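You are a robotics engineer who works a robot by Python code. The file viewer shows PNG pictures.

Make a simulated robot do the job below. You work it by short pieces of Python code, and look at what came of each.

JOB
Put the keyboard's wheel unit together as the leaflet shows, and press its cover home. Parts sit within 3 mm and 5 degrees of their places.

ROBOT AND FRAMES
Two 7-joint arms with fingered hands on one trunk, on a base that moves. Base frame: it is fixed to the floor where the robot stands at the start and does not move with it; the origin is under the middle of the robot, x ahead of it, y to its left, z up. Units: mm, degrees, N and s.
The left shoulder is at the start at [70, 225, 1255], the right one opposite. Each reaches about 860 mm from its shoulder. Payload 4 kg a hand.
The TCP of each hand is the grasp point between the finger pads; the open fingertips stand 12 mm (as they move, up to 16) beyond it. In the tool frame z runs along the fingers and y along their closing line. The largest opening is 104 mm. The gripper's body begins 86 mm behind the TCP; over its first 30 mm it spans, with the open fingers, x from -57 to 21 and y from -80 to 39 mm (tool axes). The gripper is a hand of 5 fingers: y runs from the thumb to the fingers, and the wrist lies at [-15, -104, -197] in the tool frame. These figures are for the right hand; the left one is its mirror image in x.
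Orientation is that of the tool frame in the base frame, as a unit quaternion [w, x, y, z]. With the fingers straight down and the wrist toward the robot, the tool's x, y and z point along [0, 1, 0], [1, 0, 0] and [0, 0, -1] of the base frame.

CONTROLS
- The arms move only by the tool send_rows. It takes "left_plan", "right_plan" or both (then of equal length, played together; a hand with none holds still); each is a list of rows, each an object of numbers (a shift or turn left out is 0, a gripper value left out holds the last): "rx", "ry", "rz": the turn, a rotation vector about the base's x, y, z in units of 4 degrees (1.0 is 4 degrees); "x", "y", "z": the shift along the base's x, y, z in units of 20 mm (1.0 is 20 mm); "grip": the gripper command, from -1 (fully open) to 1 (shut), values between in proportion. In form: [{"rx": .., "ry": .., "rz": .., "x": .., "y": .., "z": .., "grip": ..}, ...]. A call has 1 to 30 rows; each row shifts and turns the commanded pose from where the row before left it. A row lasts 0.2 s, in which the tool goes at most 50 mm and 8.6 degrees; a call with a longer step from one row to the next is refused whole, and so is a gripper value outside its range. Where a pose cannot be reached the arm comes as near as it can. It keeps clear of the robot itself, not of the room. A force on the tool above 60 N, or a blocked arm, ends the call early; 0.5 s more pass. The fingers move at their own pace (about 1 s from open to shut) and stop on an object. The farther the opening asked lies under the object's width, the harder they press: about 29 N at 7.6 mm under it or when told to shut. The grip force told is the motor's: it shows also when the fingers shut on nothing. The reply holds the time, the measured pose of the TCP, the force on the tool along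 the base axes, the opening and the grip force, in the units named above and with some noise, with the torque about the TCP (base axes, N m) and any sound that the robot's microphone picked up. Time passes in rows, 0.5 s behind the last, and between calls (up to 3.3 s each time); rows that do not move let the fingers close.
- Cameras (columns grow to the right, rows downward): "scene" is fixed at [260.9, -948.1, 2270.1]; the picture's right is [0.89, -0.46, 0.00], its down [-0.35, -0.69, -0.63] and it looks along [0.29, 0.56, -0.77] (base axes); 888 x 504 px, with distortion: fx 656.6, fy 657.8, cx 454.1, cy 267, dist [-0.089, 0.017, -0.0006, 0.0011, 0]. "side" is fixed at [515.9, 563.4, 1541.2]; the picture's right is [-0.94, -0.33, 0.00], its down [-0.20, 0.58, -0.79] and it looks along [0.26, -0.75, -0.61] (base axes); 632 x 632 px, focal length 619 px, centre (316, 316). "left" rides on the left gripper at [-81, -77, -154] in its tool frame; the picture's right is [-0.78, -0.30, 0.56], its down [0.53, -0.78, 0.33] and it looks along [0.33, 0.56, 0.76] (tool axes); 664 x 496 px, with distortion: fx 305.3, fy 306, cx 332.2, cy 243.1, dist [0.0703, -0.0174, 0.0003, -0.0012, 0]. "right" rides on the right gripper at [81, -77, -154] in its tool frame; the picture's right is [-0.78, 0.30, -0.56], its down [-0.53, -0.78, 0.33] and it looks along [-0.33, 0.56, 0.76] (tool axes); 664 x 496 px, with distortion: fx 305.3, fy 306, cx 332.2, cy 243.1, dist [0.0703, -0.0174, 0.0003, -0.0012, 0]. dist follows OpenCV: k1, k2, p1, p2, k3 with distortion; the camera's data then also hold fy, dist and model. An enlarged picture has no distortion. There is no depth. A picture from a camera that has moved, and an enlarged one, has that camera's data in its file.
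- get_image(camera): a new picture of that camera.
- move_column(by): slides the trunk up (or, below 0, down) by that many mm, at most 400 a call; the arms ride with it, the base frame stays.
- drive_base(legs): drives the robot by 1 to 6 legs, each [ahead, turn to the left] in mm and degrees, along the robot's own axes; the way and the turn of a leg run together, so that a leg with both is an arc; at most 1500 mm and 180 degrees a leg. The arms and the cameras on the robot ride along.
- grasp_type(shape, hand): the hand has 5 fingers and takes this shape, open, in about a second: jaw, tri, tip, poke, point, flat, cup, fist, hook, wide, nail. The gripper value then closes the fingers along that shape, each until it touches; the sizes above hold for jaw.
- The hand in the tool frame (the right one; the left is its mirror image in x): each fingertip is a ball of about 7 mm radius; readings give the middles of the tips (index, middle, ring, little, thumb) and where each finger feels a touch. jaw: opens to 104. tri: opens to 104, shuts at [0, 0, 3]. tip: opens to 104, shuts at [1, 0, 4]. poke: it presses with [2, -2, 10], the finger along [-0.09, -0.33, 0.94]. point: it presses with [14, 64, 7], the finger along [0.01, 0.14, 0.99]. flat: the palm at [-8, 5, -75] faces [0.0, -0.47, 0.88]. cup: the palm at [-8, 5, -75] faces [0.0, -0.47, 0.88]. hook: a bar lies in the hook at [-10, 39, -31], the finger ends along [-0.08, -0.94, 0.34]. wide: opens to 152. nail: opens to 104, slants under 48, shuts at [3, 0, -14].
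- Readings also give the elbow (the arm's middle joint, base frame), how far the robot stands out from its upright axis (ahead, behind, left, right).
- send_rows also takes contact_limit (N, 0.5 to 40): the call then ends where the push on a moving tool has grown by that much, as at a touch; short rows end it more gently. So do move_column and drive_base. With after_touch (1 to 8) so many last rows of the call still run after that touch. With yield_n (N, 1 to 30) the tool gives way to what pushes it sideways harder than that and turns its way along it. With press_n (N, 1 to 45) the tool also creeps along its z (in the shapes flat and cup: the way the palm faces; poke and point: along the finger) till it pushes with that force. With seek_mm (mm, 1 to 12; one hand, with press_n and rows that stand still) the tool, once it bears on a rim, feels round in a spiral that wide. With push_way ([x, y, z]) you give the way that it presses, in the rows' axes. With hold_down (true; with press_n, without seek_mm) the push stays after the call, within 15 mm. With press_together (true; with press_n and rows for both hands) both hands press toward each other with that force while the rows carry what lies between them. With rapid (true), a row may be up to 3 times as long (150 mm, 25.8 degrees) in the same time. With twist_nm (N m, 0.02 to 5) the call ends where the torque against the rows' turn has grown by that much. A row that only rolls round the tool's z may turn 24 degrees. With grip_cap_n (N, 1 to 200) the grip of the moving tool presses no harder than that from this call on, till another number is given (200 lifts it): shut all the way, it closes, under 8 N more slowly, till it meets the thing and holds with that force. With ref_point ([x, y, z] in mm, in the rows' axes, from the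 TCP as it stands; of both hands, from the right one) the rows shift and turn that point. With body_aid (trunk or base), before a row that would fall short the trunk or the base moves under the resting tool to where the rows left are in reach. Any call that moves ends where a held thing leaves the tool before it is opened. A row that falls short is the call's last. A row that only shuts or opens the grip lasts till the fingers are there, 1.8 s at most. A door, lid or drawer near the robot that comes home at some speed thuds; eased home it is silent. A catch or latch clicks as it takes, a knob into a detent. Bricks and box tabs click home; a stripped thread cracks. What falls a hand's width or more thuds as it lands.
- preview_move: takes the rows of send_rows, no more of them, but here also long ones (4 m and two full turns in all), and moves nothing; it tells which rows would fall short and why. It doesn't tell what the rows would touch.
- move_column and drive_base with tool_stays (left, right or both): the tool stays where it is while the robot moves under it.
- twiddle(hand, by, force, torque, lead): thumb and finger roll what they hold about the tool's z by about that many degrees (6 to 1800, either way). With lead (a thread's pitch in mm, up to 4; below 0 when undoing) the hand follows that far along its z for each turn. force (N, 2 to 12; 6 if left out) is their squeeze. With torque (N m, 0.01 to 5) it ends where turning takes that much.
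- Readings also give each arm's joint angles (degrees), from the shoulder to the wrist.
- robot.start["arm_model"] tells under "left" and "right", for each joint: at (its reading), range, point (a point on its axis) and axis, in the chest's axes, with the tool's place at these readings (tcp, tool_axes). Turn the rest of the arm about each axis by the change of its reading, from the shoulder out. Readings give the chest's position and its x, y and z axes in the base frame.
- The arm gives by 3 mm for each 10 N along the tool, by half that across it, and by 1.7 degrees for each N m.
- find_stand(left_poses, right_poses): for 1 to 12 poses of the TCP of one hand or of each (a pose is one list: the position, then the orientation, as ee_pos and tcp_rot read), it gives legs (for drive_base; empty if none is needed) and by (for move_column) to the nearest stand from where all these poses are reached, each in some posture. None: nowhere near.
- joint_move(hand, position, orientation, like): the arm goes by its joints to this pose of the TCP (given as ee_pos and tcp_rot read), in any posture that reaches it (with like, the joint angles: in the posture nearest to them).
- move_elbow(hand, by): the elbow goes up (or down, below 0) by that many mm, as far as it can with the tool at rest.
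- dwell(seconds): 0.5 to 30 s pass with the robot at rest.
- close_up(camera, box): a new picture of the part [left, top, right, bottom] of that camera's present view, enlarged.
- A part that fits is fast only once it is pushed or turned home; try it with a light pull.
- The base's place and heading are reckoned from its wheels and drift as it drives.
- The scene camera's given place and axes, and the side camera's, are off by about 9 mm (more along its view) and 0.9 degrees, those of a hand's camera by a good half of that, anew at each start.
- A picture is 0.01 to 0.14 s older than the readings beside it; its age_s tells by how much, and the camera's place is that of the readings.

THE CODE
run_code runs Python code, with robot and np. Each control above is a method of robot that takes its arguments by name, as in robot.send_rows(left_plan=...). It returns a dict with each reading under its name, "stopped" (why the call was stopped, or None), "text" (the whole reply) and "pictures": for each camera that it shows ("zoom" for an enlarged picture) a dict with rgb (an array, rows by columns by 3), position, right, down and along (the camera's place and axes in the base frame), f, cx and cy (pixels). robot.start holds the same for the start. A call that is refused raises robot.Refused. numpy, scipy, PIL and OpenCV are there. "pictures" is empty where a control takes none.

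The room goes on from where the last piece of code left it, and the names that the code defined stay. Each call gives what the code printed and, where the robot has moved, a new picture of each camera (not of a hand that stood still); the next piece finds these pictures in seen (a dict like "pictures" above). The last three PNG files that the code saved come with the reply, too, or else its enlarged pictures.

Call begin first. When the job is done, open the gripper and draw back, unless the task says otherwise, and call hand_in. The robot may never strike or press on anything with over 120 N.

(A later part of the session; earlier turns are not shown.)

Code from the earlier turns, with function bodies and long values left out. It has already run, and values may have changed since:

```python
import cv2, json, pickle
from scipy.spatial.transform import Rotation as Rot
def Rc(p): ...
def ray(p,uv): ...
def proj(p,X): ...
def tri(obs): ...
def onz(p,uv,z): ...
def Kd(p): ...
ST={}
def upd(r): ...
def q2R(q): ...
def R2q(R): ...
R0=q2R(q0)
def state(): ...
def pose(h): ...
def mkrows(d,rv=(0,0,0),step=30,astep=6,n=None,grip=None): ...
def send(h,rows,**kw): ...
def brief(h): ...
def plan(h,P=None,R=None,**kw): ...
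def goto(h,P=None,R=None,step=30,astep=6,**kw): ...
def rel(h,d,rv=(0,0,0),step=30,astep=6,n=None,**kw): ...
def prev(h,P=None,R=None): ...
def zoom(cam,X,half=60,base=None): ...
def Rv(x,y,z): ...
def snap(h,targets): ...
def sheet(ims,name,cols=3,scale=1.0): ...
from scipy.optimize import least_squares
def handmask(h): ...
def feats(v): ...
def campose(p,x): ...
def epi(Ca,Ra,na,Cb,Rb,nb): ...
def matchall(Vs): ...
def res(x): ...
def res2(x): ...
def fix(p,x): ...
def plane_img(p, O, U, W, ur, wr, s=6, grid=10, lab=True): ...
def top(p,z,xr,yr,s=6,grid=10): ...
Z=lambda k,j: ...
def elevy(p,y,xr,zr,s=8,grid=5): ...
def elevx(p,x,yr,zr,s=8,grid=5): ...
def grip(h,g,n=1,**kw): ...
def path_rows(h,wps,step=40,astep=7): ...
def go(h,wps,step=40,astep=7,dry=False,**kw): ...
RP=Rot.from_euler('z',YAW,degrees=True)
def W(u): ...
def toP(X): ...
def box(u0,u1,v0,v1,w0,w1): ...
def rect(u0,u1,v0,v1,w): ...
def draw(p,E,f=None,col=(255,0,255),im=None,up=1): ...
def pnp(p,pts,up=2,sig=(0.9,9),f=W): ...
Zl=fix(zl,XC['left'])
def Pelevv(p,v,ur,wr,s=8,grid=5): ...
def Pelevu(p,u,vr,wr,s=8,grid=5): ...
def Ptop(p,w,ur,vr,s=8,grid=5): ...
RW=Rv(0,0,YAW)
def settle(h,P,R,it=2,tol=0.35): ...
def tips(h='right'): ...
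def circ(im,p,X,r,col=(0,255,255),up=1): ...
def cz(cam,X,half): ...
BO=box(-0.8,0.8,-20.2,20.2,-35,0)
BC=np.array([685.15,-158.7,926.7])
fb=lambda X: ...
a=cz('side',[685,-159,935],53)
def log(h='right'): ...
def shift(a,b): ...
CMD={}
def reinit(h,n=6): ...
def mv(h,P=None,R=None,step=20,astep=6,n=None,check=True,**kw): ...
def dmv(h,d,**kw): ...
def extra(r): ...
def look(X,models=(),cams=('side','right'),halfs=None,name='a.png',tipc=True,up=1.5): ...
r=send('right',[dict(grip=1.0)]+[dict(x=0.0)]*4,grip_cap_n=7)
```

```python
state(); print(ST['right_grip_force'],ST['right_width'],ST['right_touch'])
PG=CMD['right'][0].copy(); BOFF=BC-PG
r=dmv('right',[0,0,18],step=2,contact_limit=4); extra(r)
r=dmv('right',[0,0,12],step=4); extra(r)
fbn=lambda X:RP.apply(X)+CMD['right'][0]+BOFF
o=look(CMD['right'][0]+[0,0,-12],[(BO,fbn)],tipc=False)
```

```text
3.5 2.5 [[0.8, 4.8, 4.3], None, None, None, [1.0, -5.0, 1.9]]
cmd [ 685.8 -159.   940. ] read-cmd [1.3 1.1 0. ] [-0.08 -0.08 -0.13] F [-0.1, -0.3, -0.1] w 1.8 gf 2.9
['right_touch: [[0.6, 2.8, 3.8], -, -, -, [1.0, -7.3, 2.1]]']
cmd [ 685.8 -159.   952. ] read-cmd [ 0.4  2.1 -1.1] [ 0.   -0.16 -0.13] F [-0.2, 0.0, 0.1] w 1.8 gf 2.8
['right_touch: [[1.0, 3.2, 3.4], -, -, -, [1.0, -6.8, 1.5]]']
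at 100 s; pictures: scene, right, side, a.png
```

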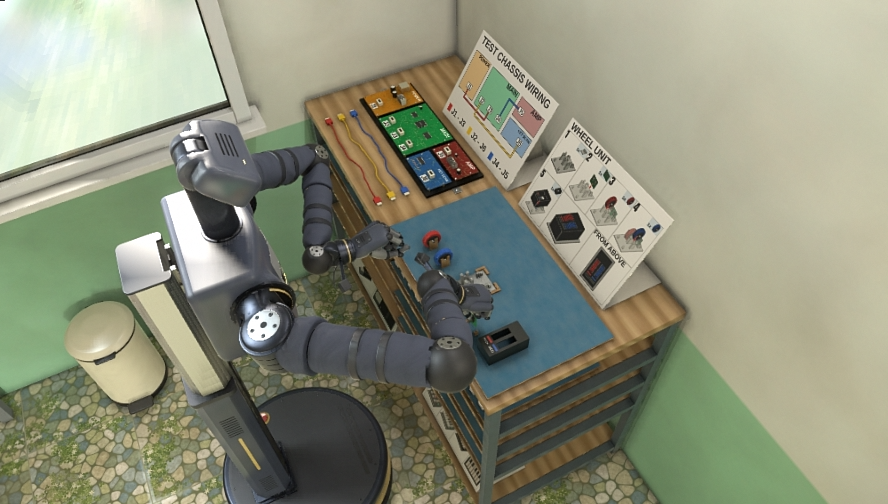

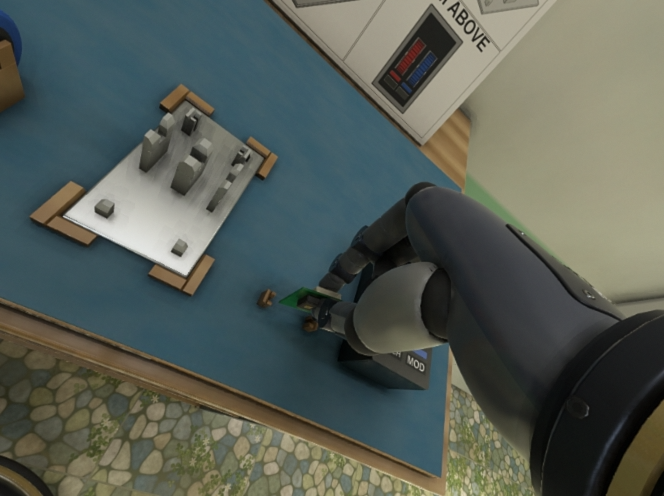

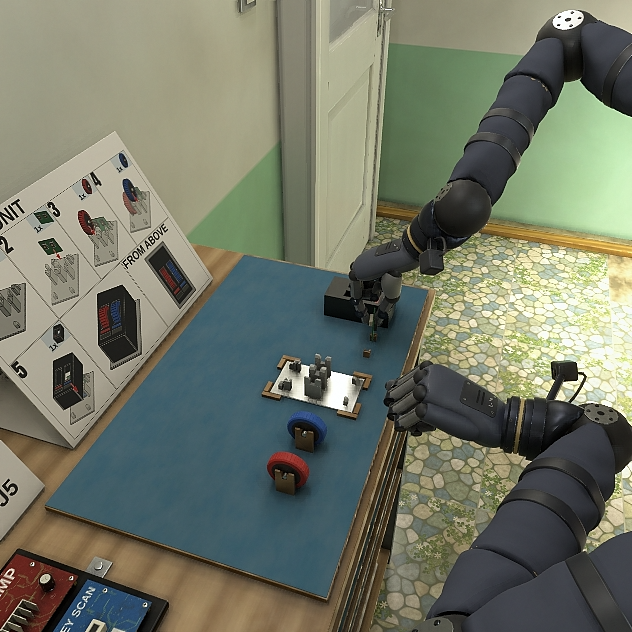

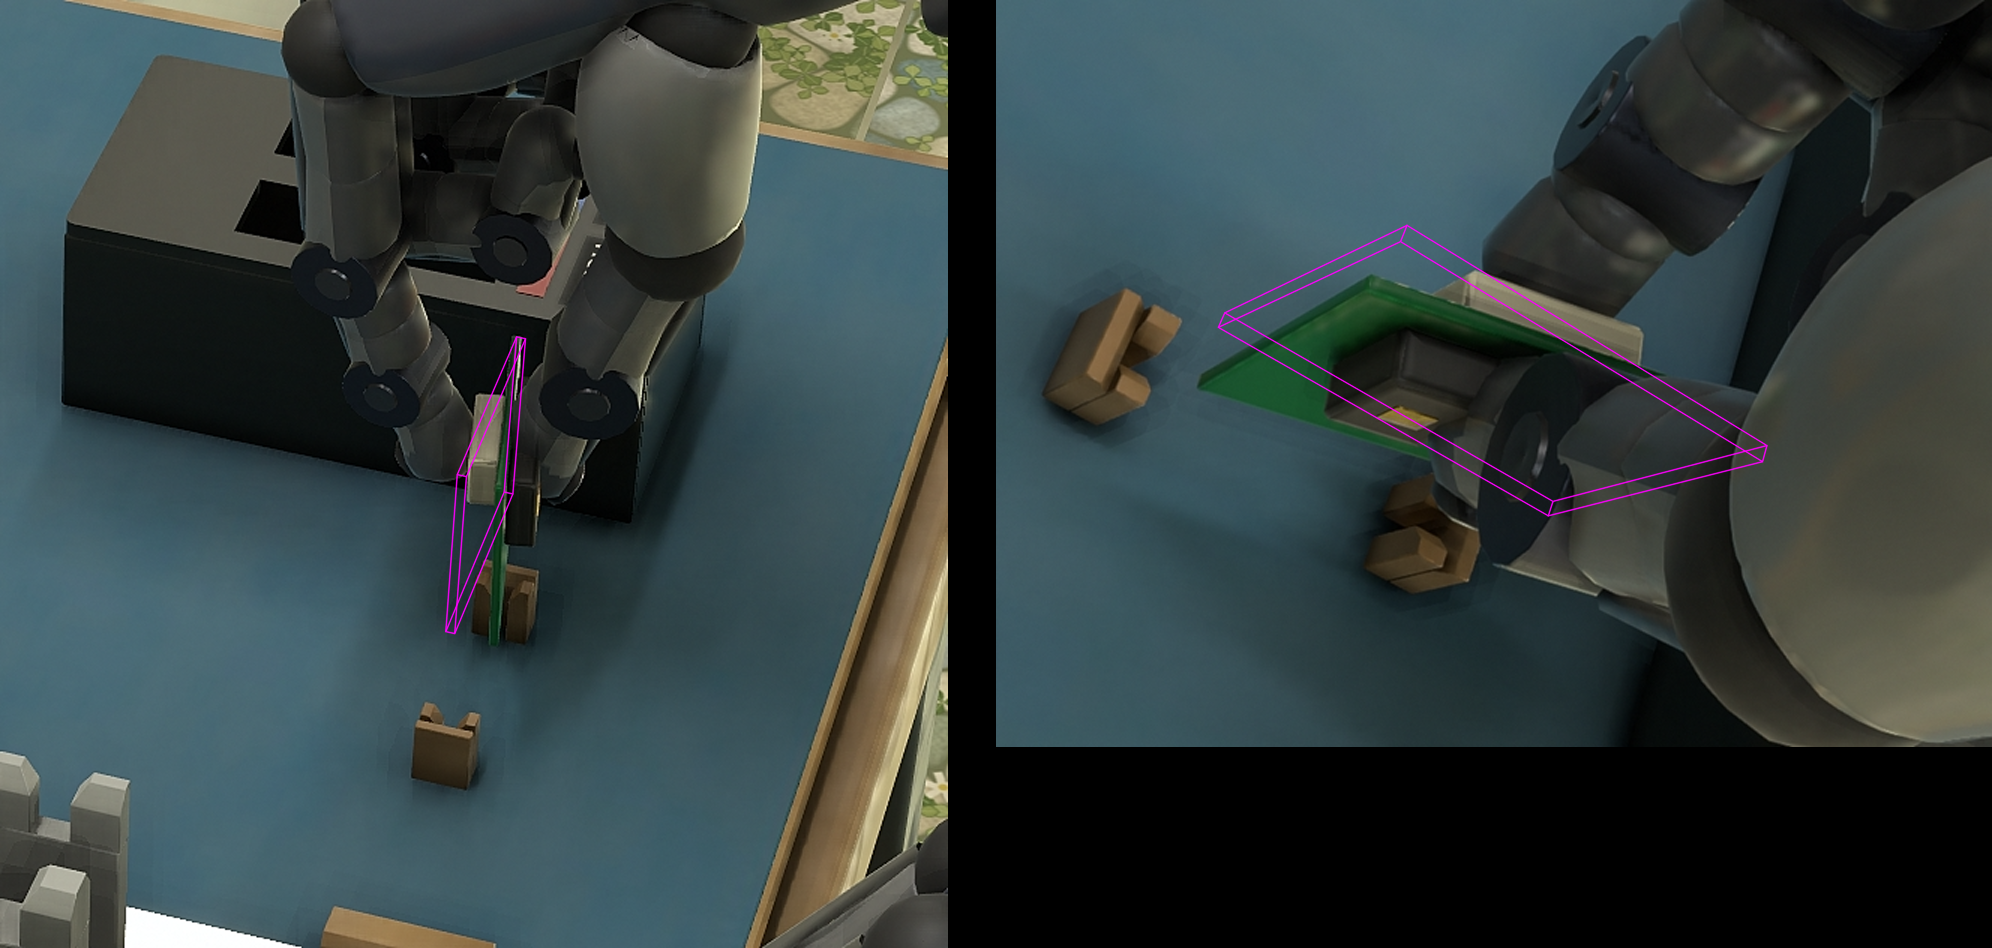

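```python
o0=o
upd(robot.dwell(seconds=3)); print(ST['right_width'],ST['right_grip_force'],ST['right_touch'],ST['right_fingertips'])
o=look(CMD['right'][0]+[0,0,-12],[],tipc=False)
def fitpose(obs,x0,prior=None):
    # obs: list of (pic, model pt, uv, up)
    def rs(x):
        R=Rot.from_rotvec(np.radians(x[3:]))
        out=[(proj(p,R.apply(np.array(m,float))+x[:3])[0]-((np.array(uv,float)+0.5)/up-0.5)) for p,m,uv,up in obs]
        return np.r_[np.concatenate(out),(x-x0)/np.array([20,20,20,20,20,20.])]
    s=least_squares(rs,np.array(x0,float),loss='soft_l1'); print('pose',s.x,'res',np.round(s.fun[:-6].reshape(-1,2),1).tolist()); return s.x
a,b=o0['side'],o0['right']
x=fitpose([(a,(0,20.2,0),(499,487),1.5),(a,(0,20.2,-35.5),(495,643),1.5),(a,(0,-20.2,0),(520,338),1.5),(b,(0,20.2,0),(1372-996,283),1.5),(b,(0,20.2,-35.5),(1201-996,383),1.5)],np.r_[CMD['right'][0]+BOFF,0,0,15])
print(CMD['right'][0]+BOFF)
```

```text
0.0 3.5 [[-0.5, 3.8, 4.9], None, None, None, [0.8, -4.8, 1.7]] [[2.0, 8.7, 3.5], [-9.4, -3.9, -53.8], [-25.1, -5.9, -61.4], [-37.4, -6.7, -65.2], [0.2, -7.1, 3.5]]
pose [ 682.53 -157.95  956.79   -2.49    1.84    8.17] res [[-6.4, -0.0], [-6.4, -1.1], [0.1, -1.0], [-0.1, 0.6], [-1.2, 0.4]]
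[ 685.15 -158.7   956.7 ]
at 103 s; pictures: scene, side, a.png
```

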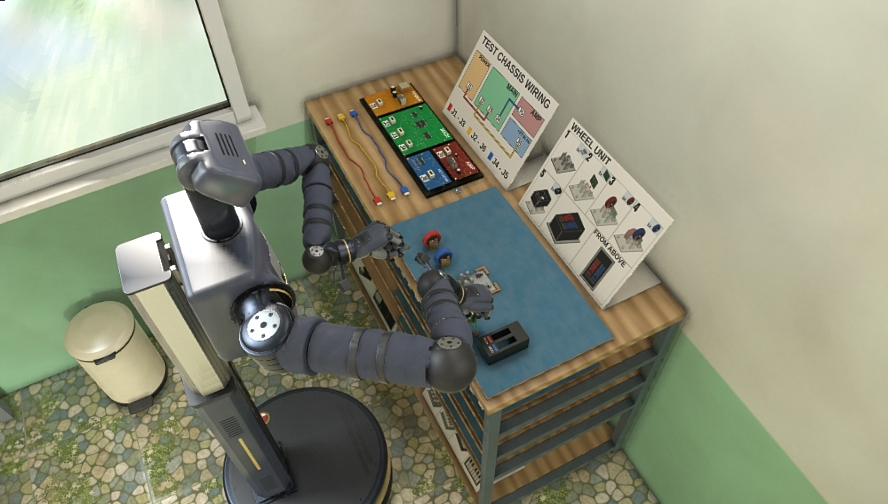

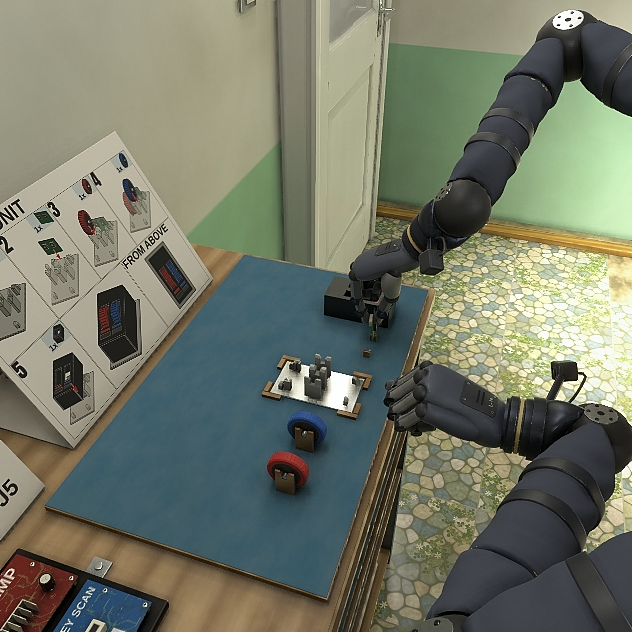

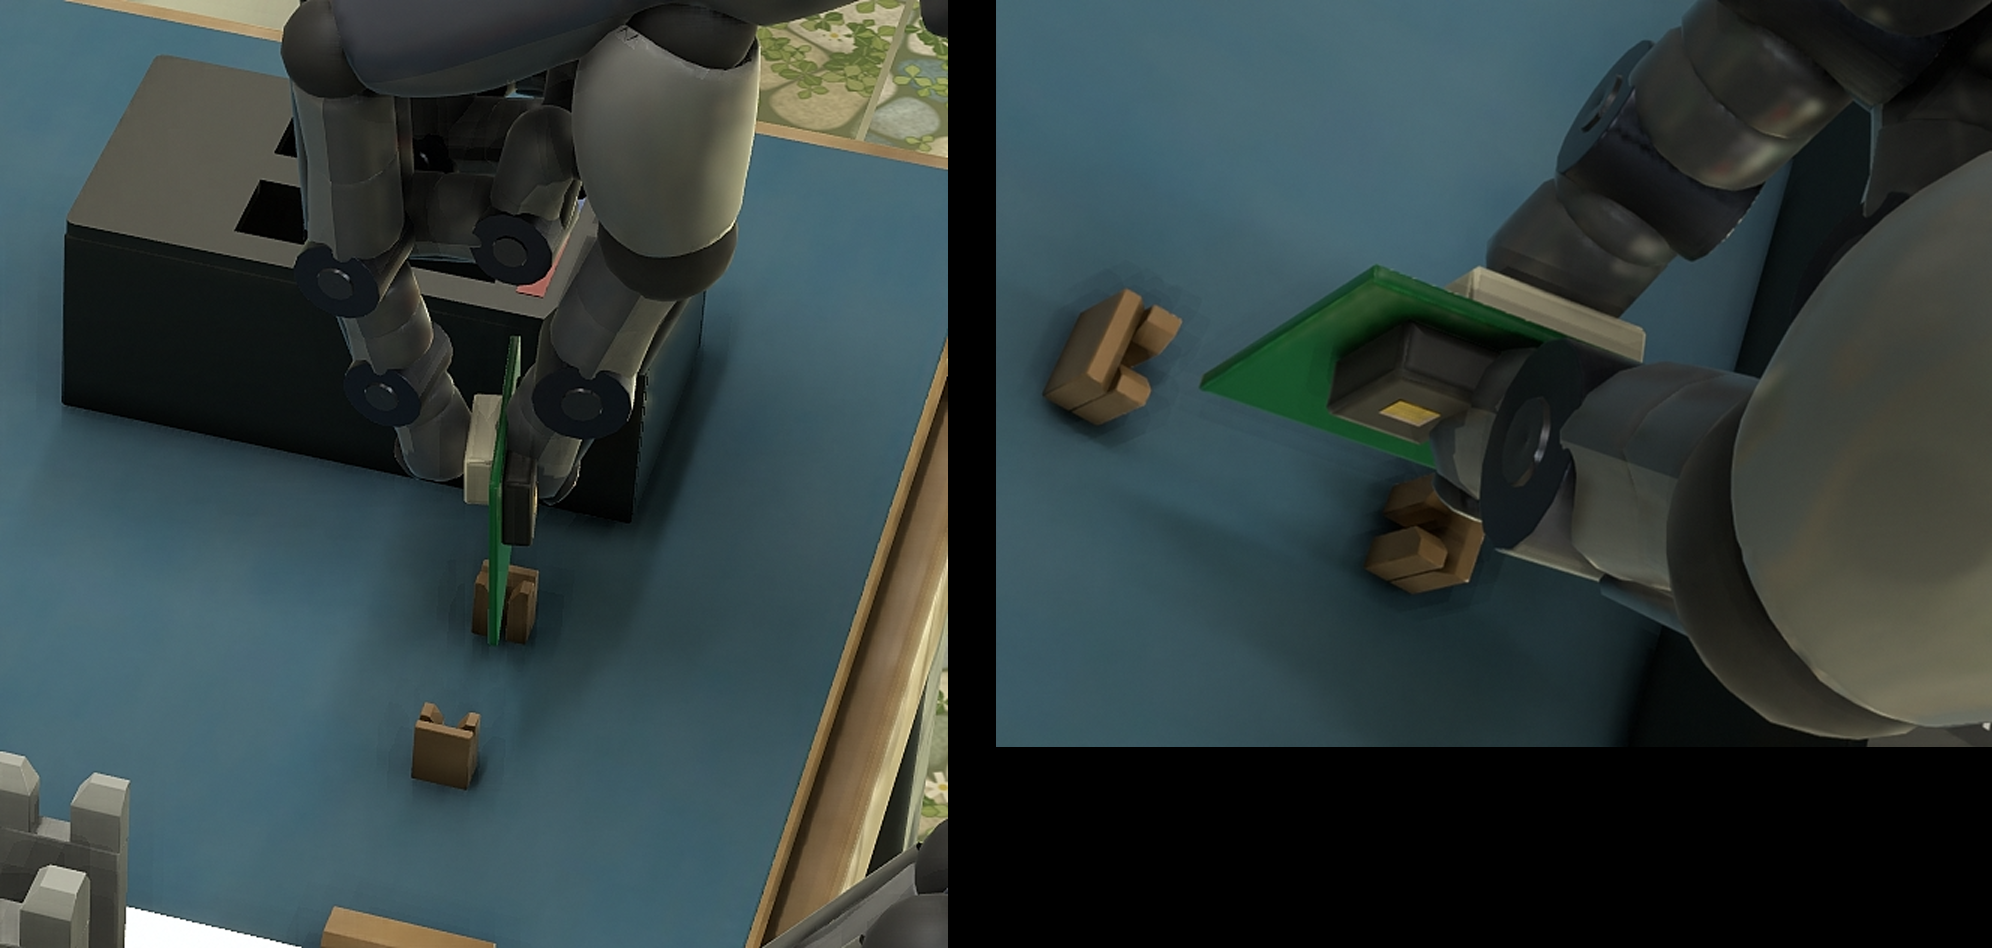

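```python
def setheld(x):
    global HELD
    p,R=CMD['right']; HELD=(R.inv().apply(x[:3]-p), R.inv()*Rot.from_rotvec(np.radians(x[3:])))
def held(X):
    p,R=CMD['right']; return p+R.apply(HELD[0]+HELD[1].apply(np.array(X,float)))
def heldx():
    p,R=CMD['right']; return np.r_[held([0,0,0]),np.degrees((R*HELD[1]).as_rotvec())]
def put(Pobj,Robj=None,**kw):
    Robj=RP if Robj is None else Robj
    R=Robj*HELD[1].inv(); P=np.array(Pobj,float)-R.apply(HELD[0]); return mv('right',P,R,**kw)
setheld(np.array([683.6,-158.3,956.8,0,0,10.0]))
dmv('right',[0,0,30],step=8)
put(W([39.9,0,35.5+58]),step=12,astep=2)
put(W([39.9,0,35.5+30]),step=6)
state(); print(ST['right_touch'],ST['right_fingertips'])
BO=box(-0.8,0.8,-20.2,20.2,-35.5,0)
o=look(W([39.9,0,35]),[],cams=('side','right','left'),halfs={'right':85},tipc=False)
```

```text
cmd [ 685.8 -159.   982. ] read-cmd [ 0.6  0.8 -0.9] [ 0.   -0.16 -0.13] F [-1.0, -0.2, -0.2] w 0.0 gf 3.0
cmd [774.96 -46.87 982.7 ] read-cmd [-1.46 -0.63 -0.7 ] [ 0.1   0.24 -0.07] F [-0.4, 0.5, 0.5] w 4.1 gf 2.9
cmd [774.96 -46.87 954.7 ] read-cmd [ 0.24 -1.33  0.5 ] [ 0.1   0.24 -0.07] F [0.2, 0.6, -0.9] w 4.4 gf 3.1
[[0.0, 1.5, 3.9], None, None, None, [0.6, -6.4, 2.2]] [[0.8, 8.4, 2.7], [-9.4, -3.9, -53.8], [-25.1, -5.9, -61.4], [-37.4, -6.7, -65.2], [0.4, -7.9, 2.3]]
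at 109 s; pictures: scene, right, side, a.png
```

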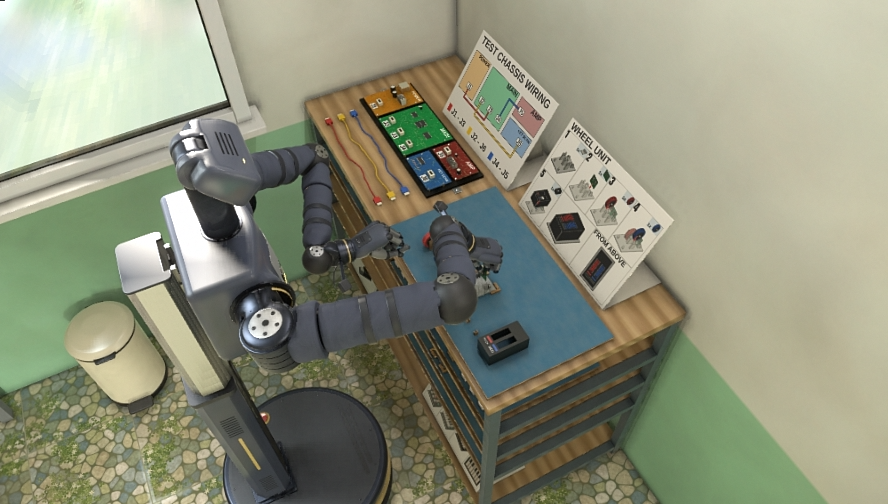

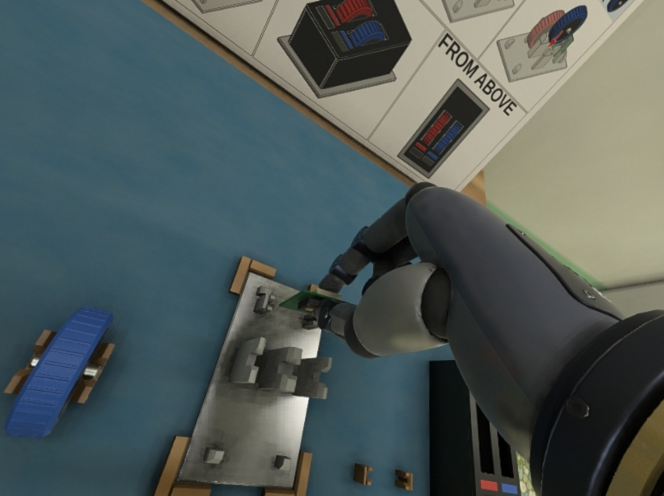

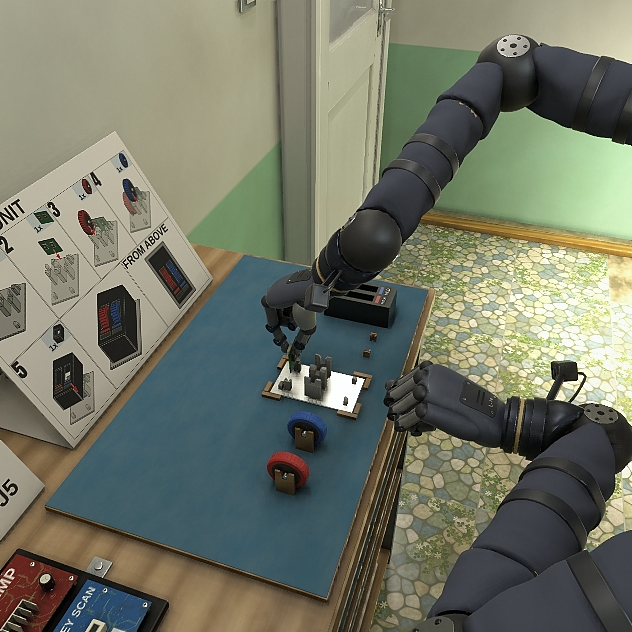

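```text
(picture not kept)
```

```python
k=1992/1971
sL=lambda u,v:(u*k,v*k-948); sS=lambda u,v:(u*k,v*k); sR=lambda u,v:(u*k-996,v*k)
def rereg(p,pts,up=1.5,sig=(0.1,0.8)):
    return fix(p,pnp(p,pts,up,sig))
Ls=rereg(o['left'],[((-12,5,25.4),sL(684,1538)),((-12,-5,25.4),sL(785,1483)),((35,-17.3,0),sL(845,1491)),((35,-24.1,0),sL(901,1460)),((-12,26.1,25.4),sL(473,1655)),((-12,21.2,25.4),sL(521,1631)),((-12,-21.2,25.4),sL(957,1386))])
Ss=rereg(o['side'],[((62,35.2,0),sS(277,735)),((12,26.1,0),sS(579,767)),((-12,26.1,0),sS(717,798)),((45,24.1,0),sS(398,713)),((35,24.1,0),sS(455,725)),((62,-35.2,0),sS(427,463))],sig=(0.02,0.2))
Rs=rereg(o['right'],[((62,35.2,0),sR(1156,179)),((35,24.1,0),sR(1178,404)),((35,24.1,18.3),sR(1231,386)),((45,24.1,18.3),sR(1253,305)),((35,-17.3,0),sR(1459,502))])
x=fitpose([(Ss,(0,20.2,0),sS(439,404),1.5),(Ss,(0,20.2,-35.5),sS(456,565),1.5),(Ss,(0,-20.2,0),sS(506,241),1.5),
 (Ls,(0,20.2,0),sL(196,1192),1.5),(Ls,(0,-20.2,0),sL(519,966),1.5),(Ls,(-.8,-20.2,-35.5),sL(717,1227),1.5),(Ls,(-.8,20.2,-35.5),sL(388,1445),1.5),
 (Rs,(0,20.2,0),sR(1468,284),1.5),(Rs,(0,20.2,-35.5),sR(1324,373),1.5)],heldx())
print(heldx())
```

```text
x [ 0.02 -0.03  0.03  0.49 -0.06  0.38] res [[-0.9, 0.9], [0.3, -0.2], [-3.3, 0.9], [0.4, -0.8], [0.6, -0.5], [0.3, -2.0], [0.2, 1.4]]
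x [ 0.01  0.    0.    0.01 -0.03 -0.01] res [[0.3, -0.7], [0.4, -0.2], [0.5, 1.9], [-0.6, -0.4], [-1.2, 0.8], [0.2, -0.7]]
x [-0.   -0.03  0.02 -0.24 -0.47  0.65] res [[1.0, 1.7], [-2.0, 2.4], [0.1, -2.1], [0.9, -1.1], [-1.2, -0.1]]
pose [772.55 -46.47 961.11  -2.23   3.75   4.95] res [[-2.2, 2.4], [0.7, 0.7], [-0.0, 1.0], [0.2, 0.6], [0.6, 0.5], [-0.3, -1.8], [-1.0, -2.1], [0.7, 0.4], [0.2, 0.1]]
[772.89 -45.83 959.5    0.     0.     1.1 ]
at 109 s; pictures: none, as the robot has not moved
```

```python
from scipy.ndimage import map_coordinates, gaussian_filter
from scipy.spatial import ConvexHull
setheld(x)
put(W([39.9,0,35.5+27]),step=2,astep=1)
LREF=Zl
def regleft(p,ur=-12,vr=(-8,8),wr=(12,33)):
    a=Pelevu(LREF,ur,vr,wr,10,0); b=Pelevu(p,ur,vr,wr,10,0); s=shift(a,b)/10
    q=dict(p); q['position']=p['position']+RP.apply([0,s[0],s[1]]); print('left reg',s); return q
def chan(p,kind):
    im=p['rgb'].astype(np.float32)+6; R,G,B=im[...,0],im[...,1],im[...,2]
    if kind=='green': c=(G-np.maximum(R,B))/(G+R+B)*8-0.5
    if kind=='red': c=(R-np.maximum(G,B))/(G+R+B)*5-1.0
    if kind=='blue': c=(B-G)/(G+R+B)*10-1.25
    return gaussian_filter(np.clip(c,-0.5,0.5),0.7)
def silfit(pics,verts,kind,x0,rng=(14,7,4),prior=(5,5,5,10,10,10),quiet=False,fixed=None):
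    x=np.array(x0,float); chs=[chan(p,kind) for p in pics]
    for rg in rng:
        obs=[]
        Xw=Rot.from_rotvec(np.radians(x[3:])).apply(verts)+x[:3]
        for p,c in zip(pics,chs):
            q=proj(p,Xw); hv=ConvexHull(q).vertices; cen=q[hv].mean(0); Ms=[];Ns=[];Us=[]
            for i,j in zip(hv,np.roll(hv,-1)):
                Ln=np.linalg.norm(q[j]-q[i])
                if Ln<3: continue
                n=np.array([q[j][1]-q[i][1],q[i][0]-q[j][0]])/Ln
                if n@(q[i]-cen)<0: n=-n
                m=int(max(1,Ln//6))
                for t in (np.arange(m)+0.5)/m:
                    M_=verts[i]*(1-t)+verts[j]*t; u=proj(p,Xw[i]*(1-t)+Xw[j]*t)[0]
                    ss=np.arange(-rg,rg+.01,0.5); pts=u+ss[:,None]*n
                    if pts.min()<1 or pts[:,0].max()>c.shape[1]-2 or pts[:,1].max()>c.shape[0]-2: continue
                    v=map_coordinates(c,[pts[:,1],pts[:,0]],order=1)
                    idx=np.where((v[:-1]>0)&(v[1:]<=0))[0]
                    if len(idx)==0 or v[-3:].mean()>-0.1: continue
                    i0=idx[-1]; s_=ss[i0]+0.5*v[i0]/(v[i0]-v[i0+1])
                    Ms.append(M_);Ns.append(n);Us.append(u+s_*n)
            if Ms: obs.append((p,np.array(Ms),np.array(Ns),np.array(Us)))
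        def rs(y):
            R=Rot.from_rotvec(np.radians(y[3:]))
            return np.r_[np.concatenate([((proj(p,R.apply(Ms)+y[:3])-Us)*Ns).sum(1) for p,Ms,Ns,Us in obs]),(y-x0)/np.array(prior)]
        s=least_squares(rs,x,loss='cauchy',f_scale=1.0); x=s.x
    if not quiet: print('fit',x,'in plate frame',toP(x[:3]),'n',[len(o_[1]) for o_ in obs],'med',np.median(np.abs(s.fun)))
    return x
def xf(x): return lambda X:Rot.from_rotvec(np.radians(x[3:])).apply(X)+x[:3]
def show(pics,models,name='a.png',up=1.4):
    ims=[]
    for p in pics:
        im=cv2.resize(p['rgb'],None,fx=up,fy=up,interpolation=cv2.INTER_CUBIC)
        for E,f in models: draw(p,E,f,im=im,up=up)
        ims.append(im)
    sheet(ims,name,2)
BV=np.array([[a,b,c] for a in(-.8,.8) for b in(-20.1,20.1) for c in(-35.5,0)])
def measure_board():
    X=held([0,0,-25]); S_=cz('side',X,53); L_=regleft(cz('left',X,60))
    x=silfit([S_,L_],BV,'green',heldx()); print('pred',heldx(),'bottom corners',toP(xf(x)(np.array([[0,20,-35.5],[0,-20,-35.5]]))).tolist())
    show([S_,L_],[(BO,xf(x))]); return x
x=measure_board()
```

```text
cmd [775.69 -46.15 950.25] read-cmd [-1.09 -1.15  1.15] [ 0.12  0.32 -0.12] F [-0.2, 1.4, -0.2] w 3.2 gf 2.5
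left reg [0.01 0.09]
fit [773.22 -45.98 956.91   0.08   0.12  -0.47] in plate frame [40.23 -0.15 62.91] n [56, 129] med 0.6847912713451462
pred [772.89 -45.83 956.5    0.    -0.     1.1 ] bottom corners [[40.703308028571094, 19.88864823171545, 27.435488180836046], [39.604486037438626, -20.096220360960245, 27.381879802188223]]
at 110 s; pictures: scene, right, side, a.png
```

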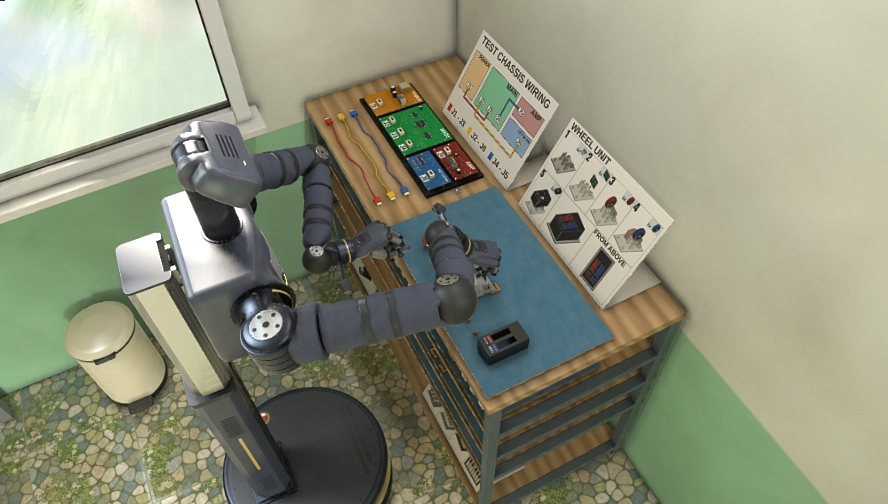

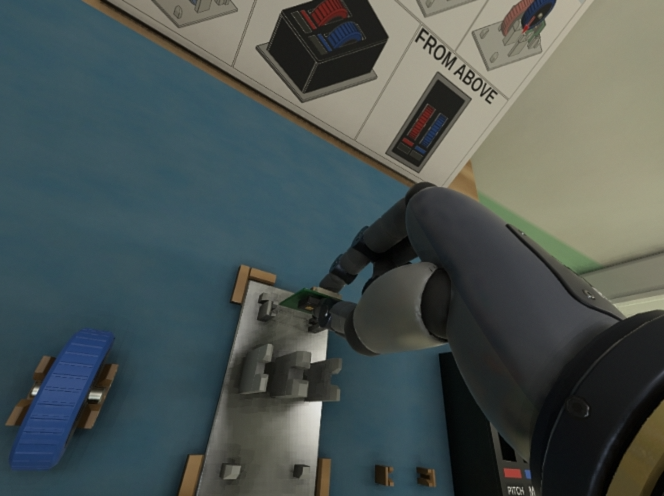

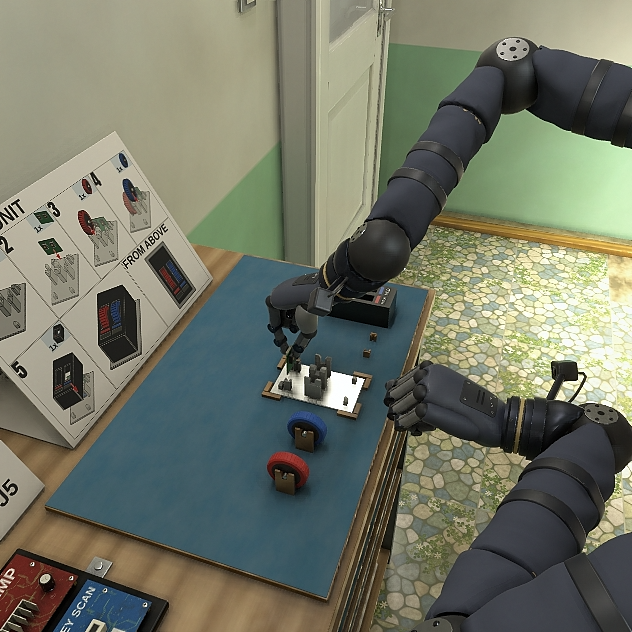

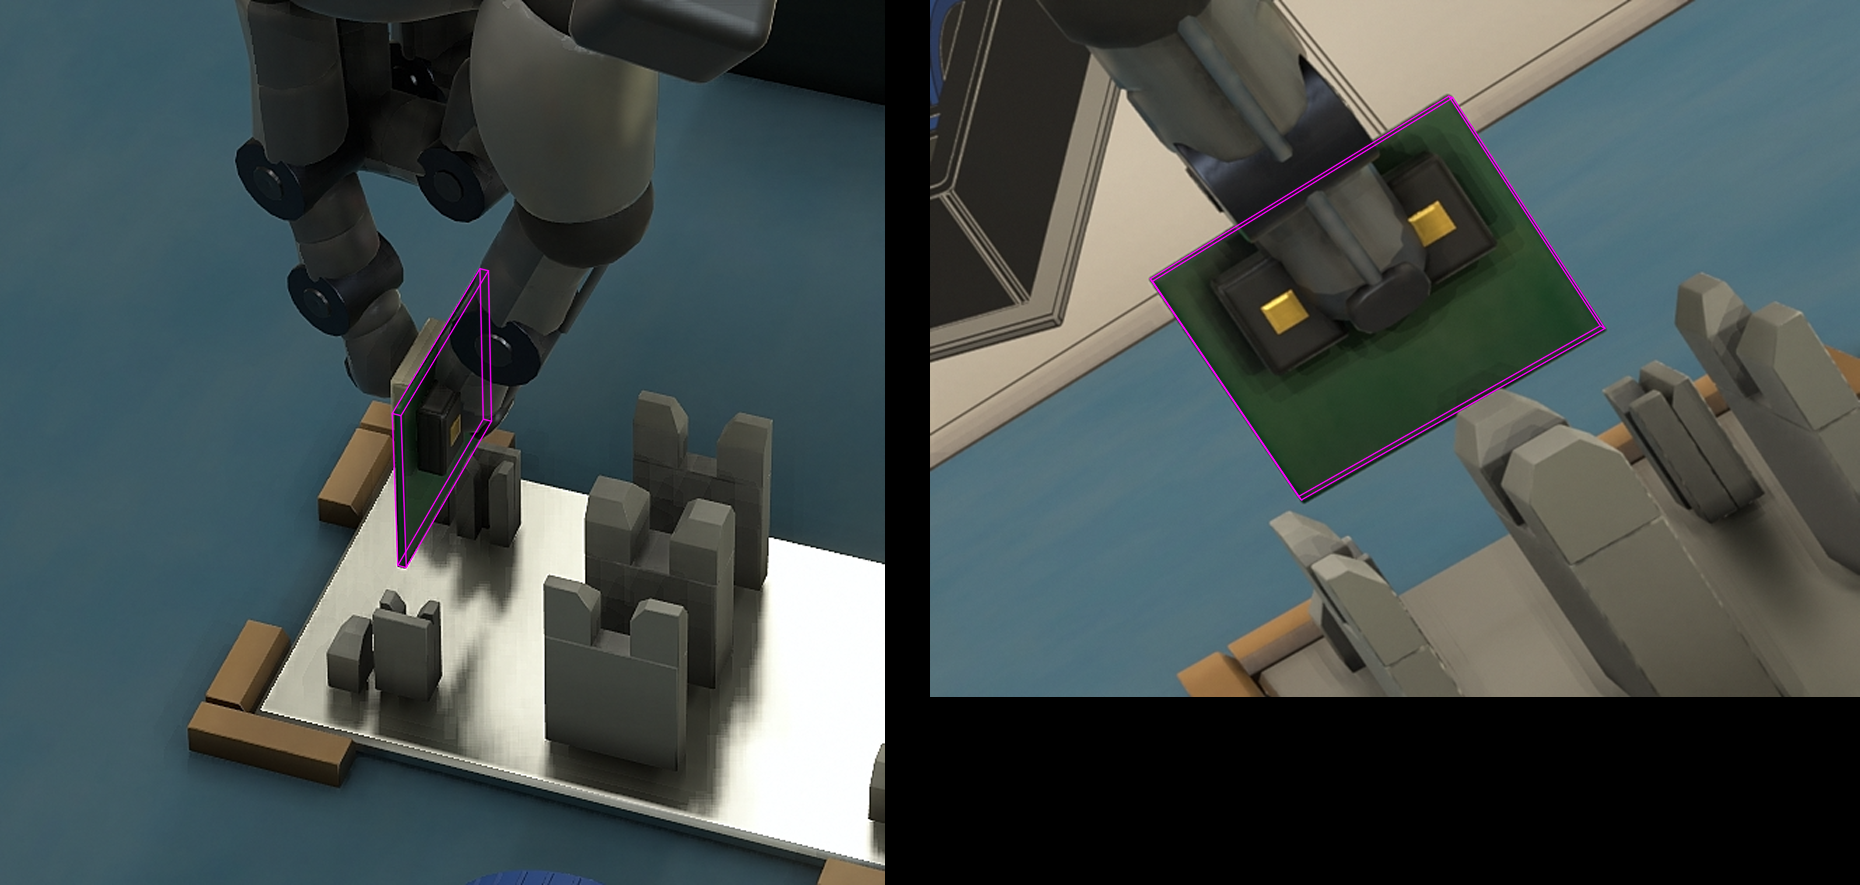

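```python
BV[BV[:,2]<0,2]=-36; BO=box(-0.8,0.8,-20.1,20.1,-36,0)
setheld(x)
put(W([39.9,0,36+20.5]),step=2,astep=1,contact_limit=2)
x=measure_board()
zr=cz('right',W([39.9,10,20]),56); show([zr],[],'b.png')
```

```text
cmd [775.37 -45.95 943.84] read-cmd [ 1.53 -0.15  0.76] [ 0.04  0.18 -0.31] F [-0.2, -0.1, 0.4] w 3.2 gf 3.0
left reg [-0.05  0.03]
fit [772.99 -45.33 949.78  -0.31  -0.27   0.59] in plate frame [40.01  0.5  55.78] n [56, 110] med 0.4982517935097637
pred [772.89 -45.83 950.5   -0.     0.     1.1 ] bottom corners [[40.35069240730649, 20.300945550233138, 20.168699389843823], [39.99398630072241, -19.696862892789547, 20.387972071198533]]
at 112 s; pictures: scene, right, side, a.png, b.png
```

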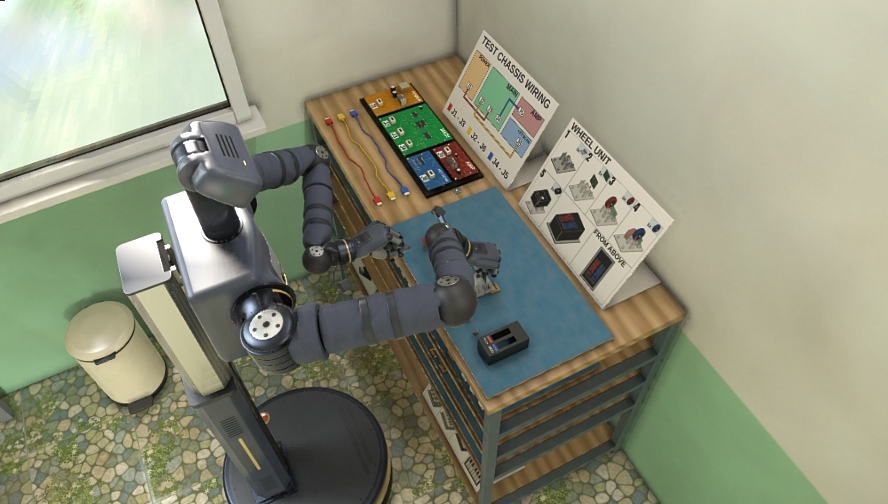

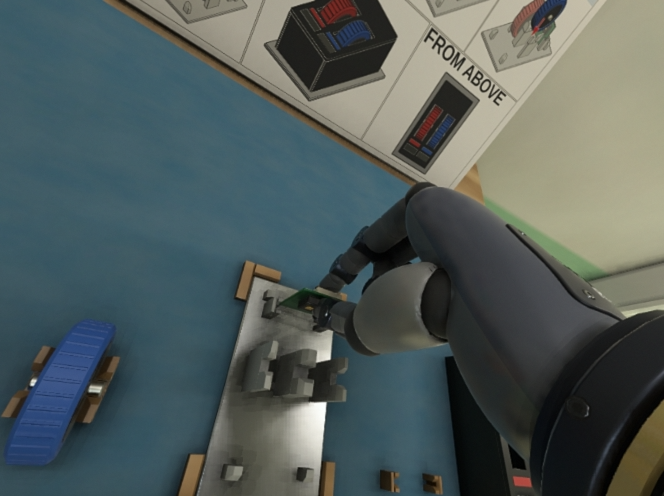

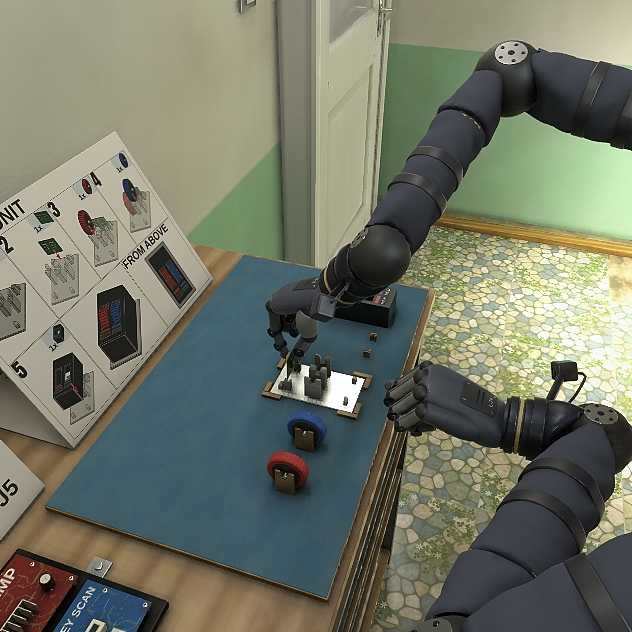

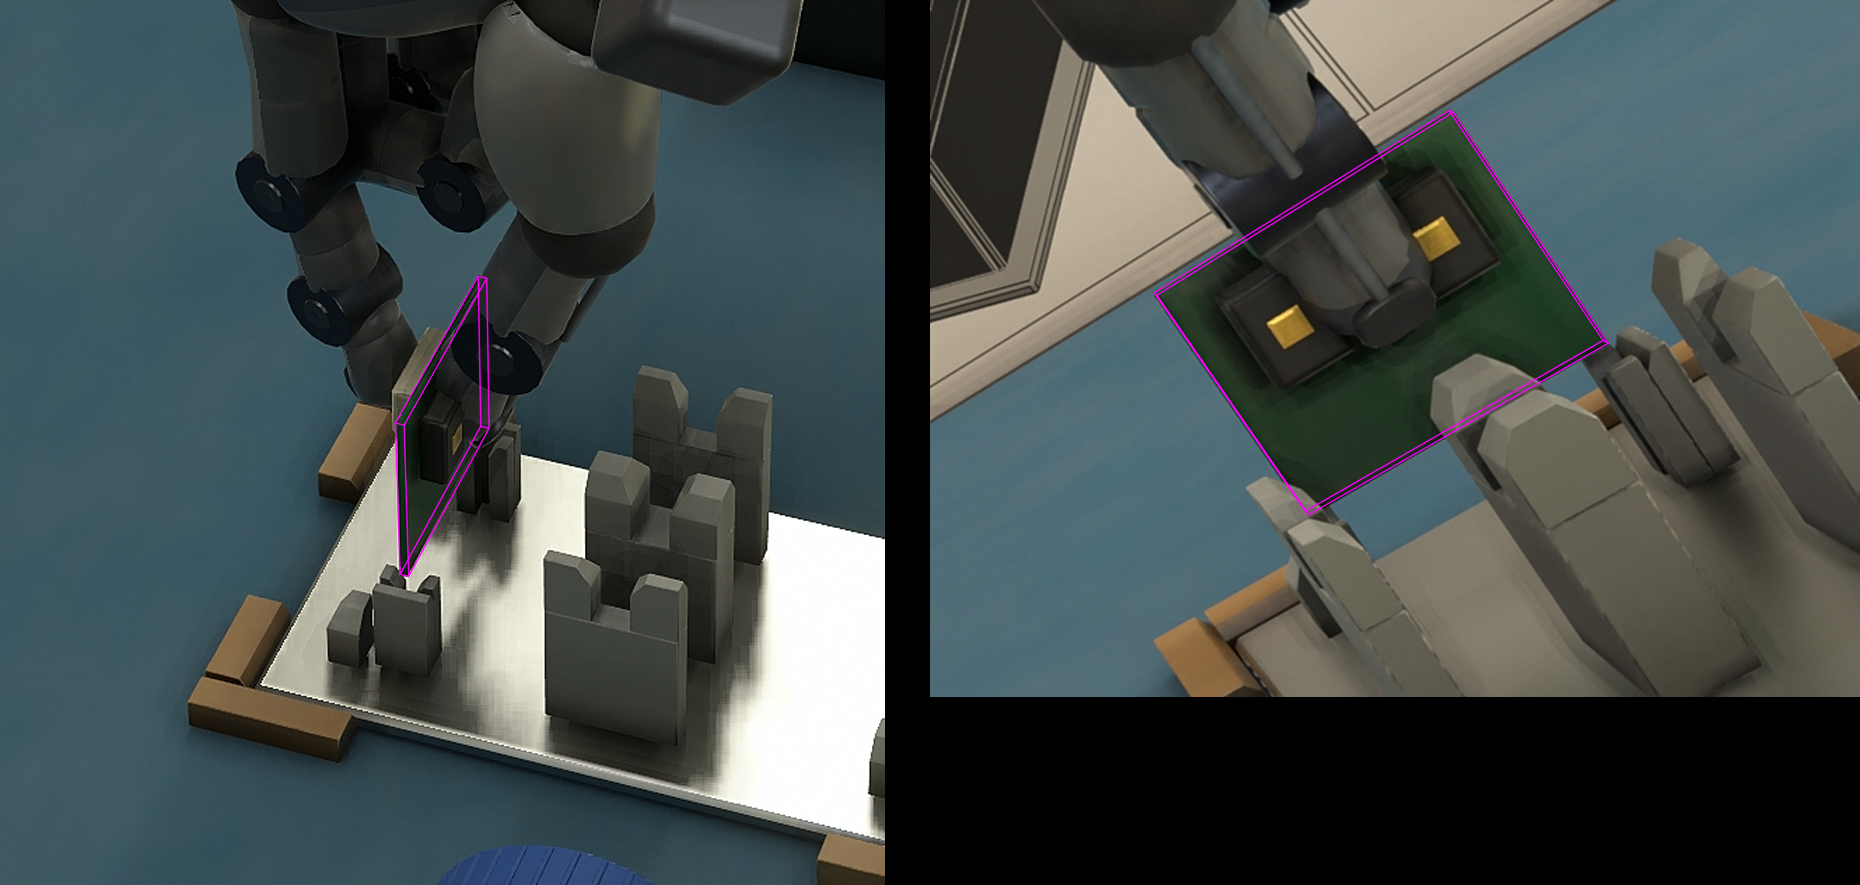

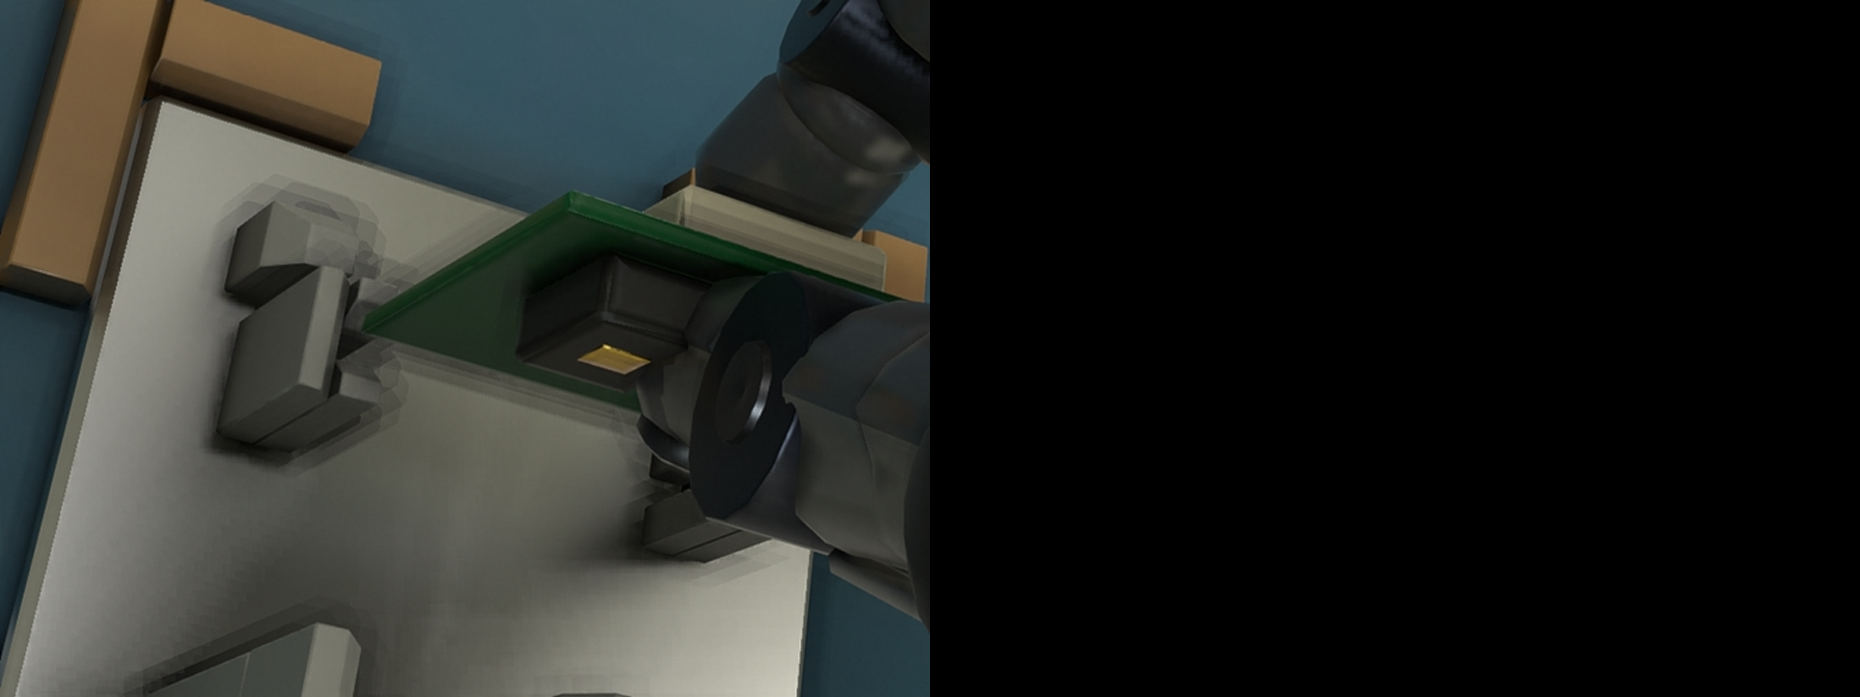

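```python
r=dmv('right',[-0.2,-0.2,-10],step=1,contact_limit=2); extra(r)
x=measure_board()
zr=cz('right',W([30,0,20]),70); show([zr],[],'b.png')
```

```text
cmd [775.17 -46.15 933.84] read-cmd [-0.07  0.05  0.46] [ 0.04  0.18 -0.31] F [-0.2, -0.3, -0.1] w 3.2 gf 3.8
['right_touch: [[-1.1, 3.0, 3.8], -, -, -, [0.2, -5.1, 2.0]]']
left reg [-0.12  0.03]
fit [772.71 -45.04 939.82  -0.43  -0.62   0.94] in plate frame [39.73  0.8  45.82] n [43, 85] med 0.3405814951235956
pred [772.69 -46.03 940.5   -0.     0.     1.1 ] bottom corners [[40.167123922165196, 20.53018485442181, 10.172678299292897], [40.055022326568164, -19.4685052101719, 10.476366212843004]]
at 114 s; pictures: scene, right, side, a.png, b.png
```

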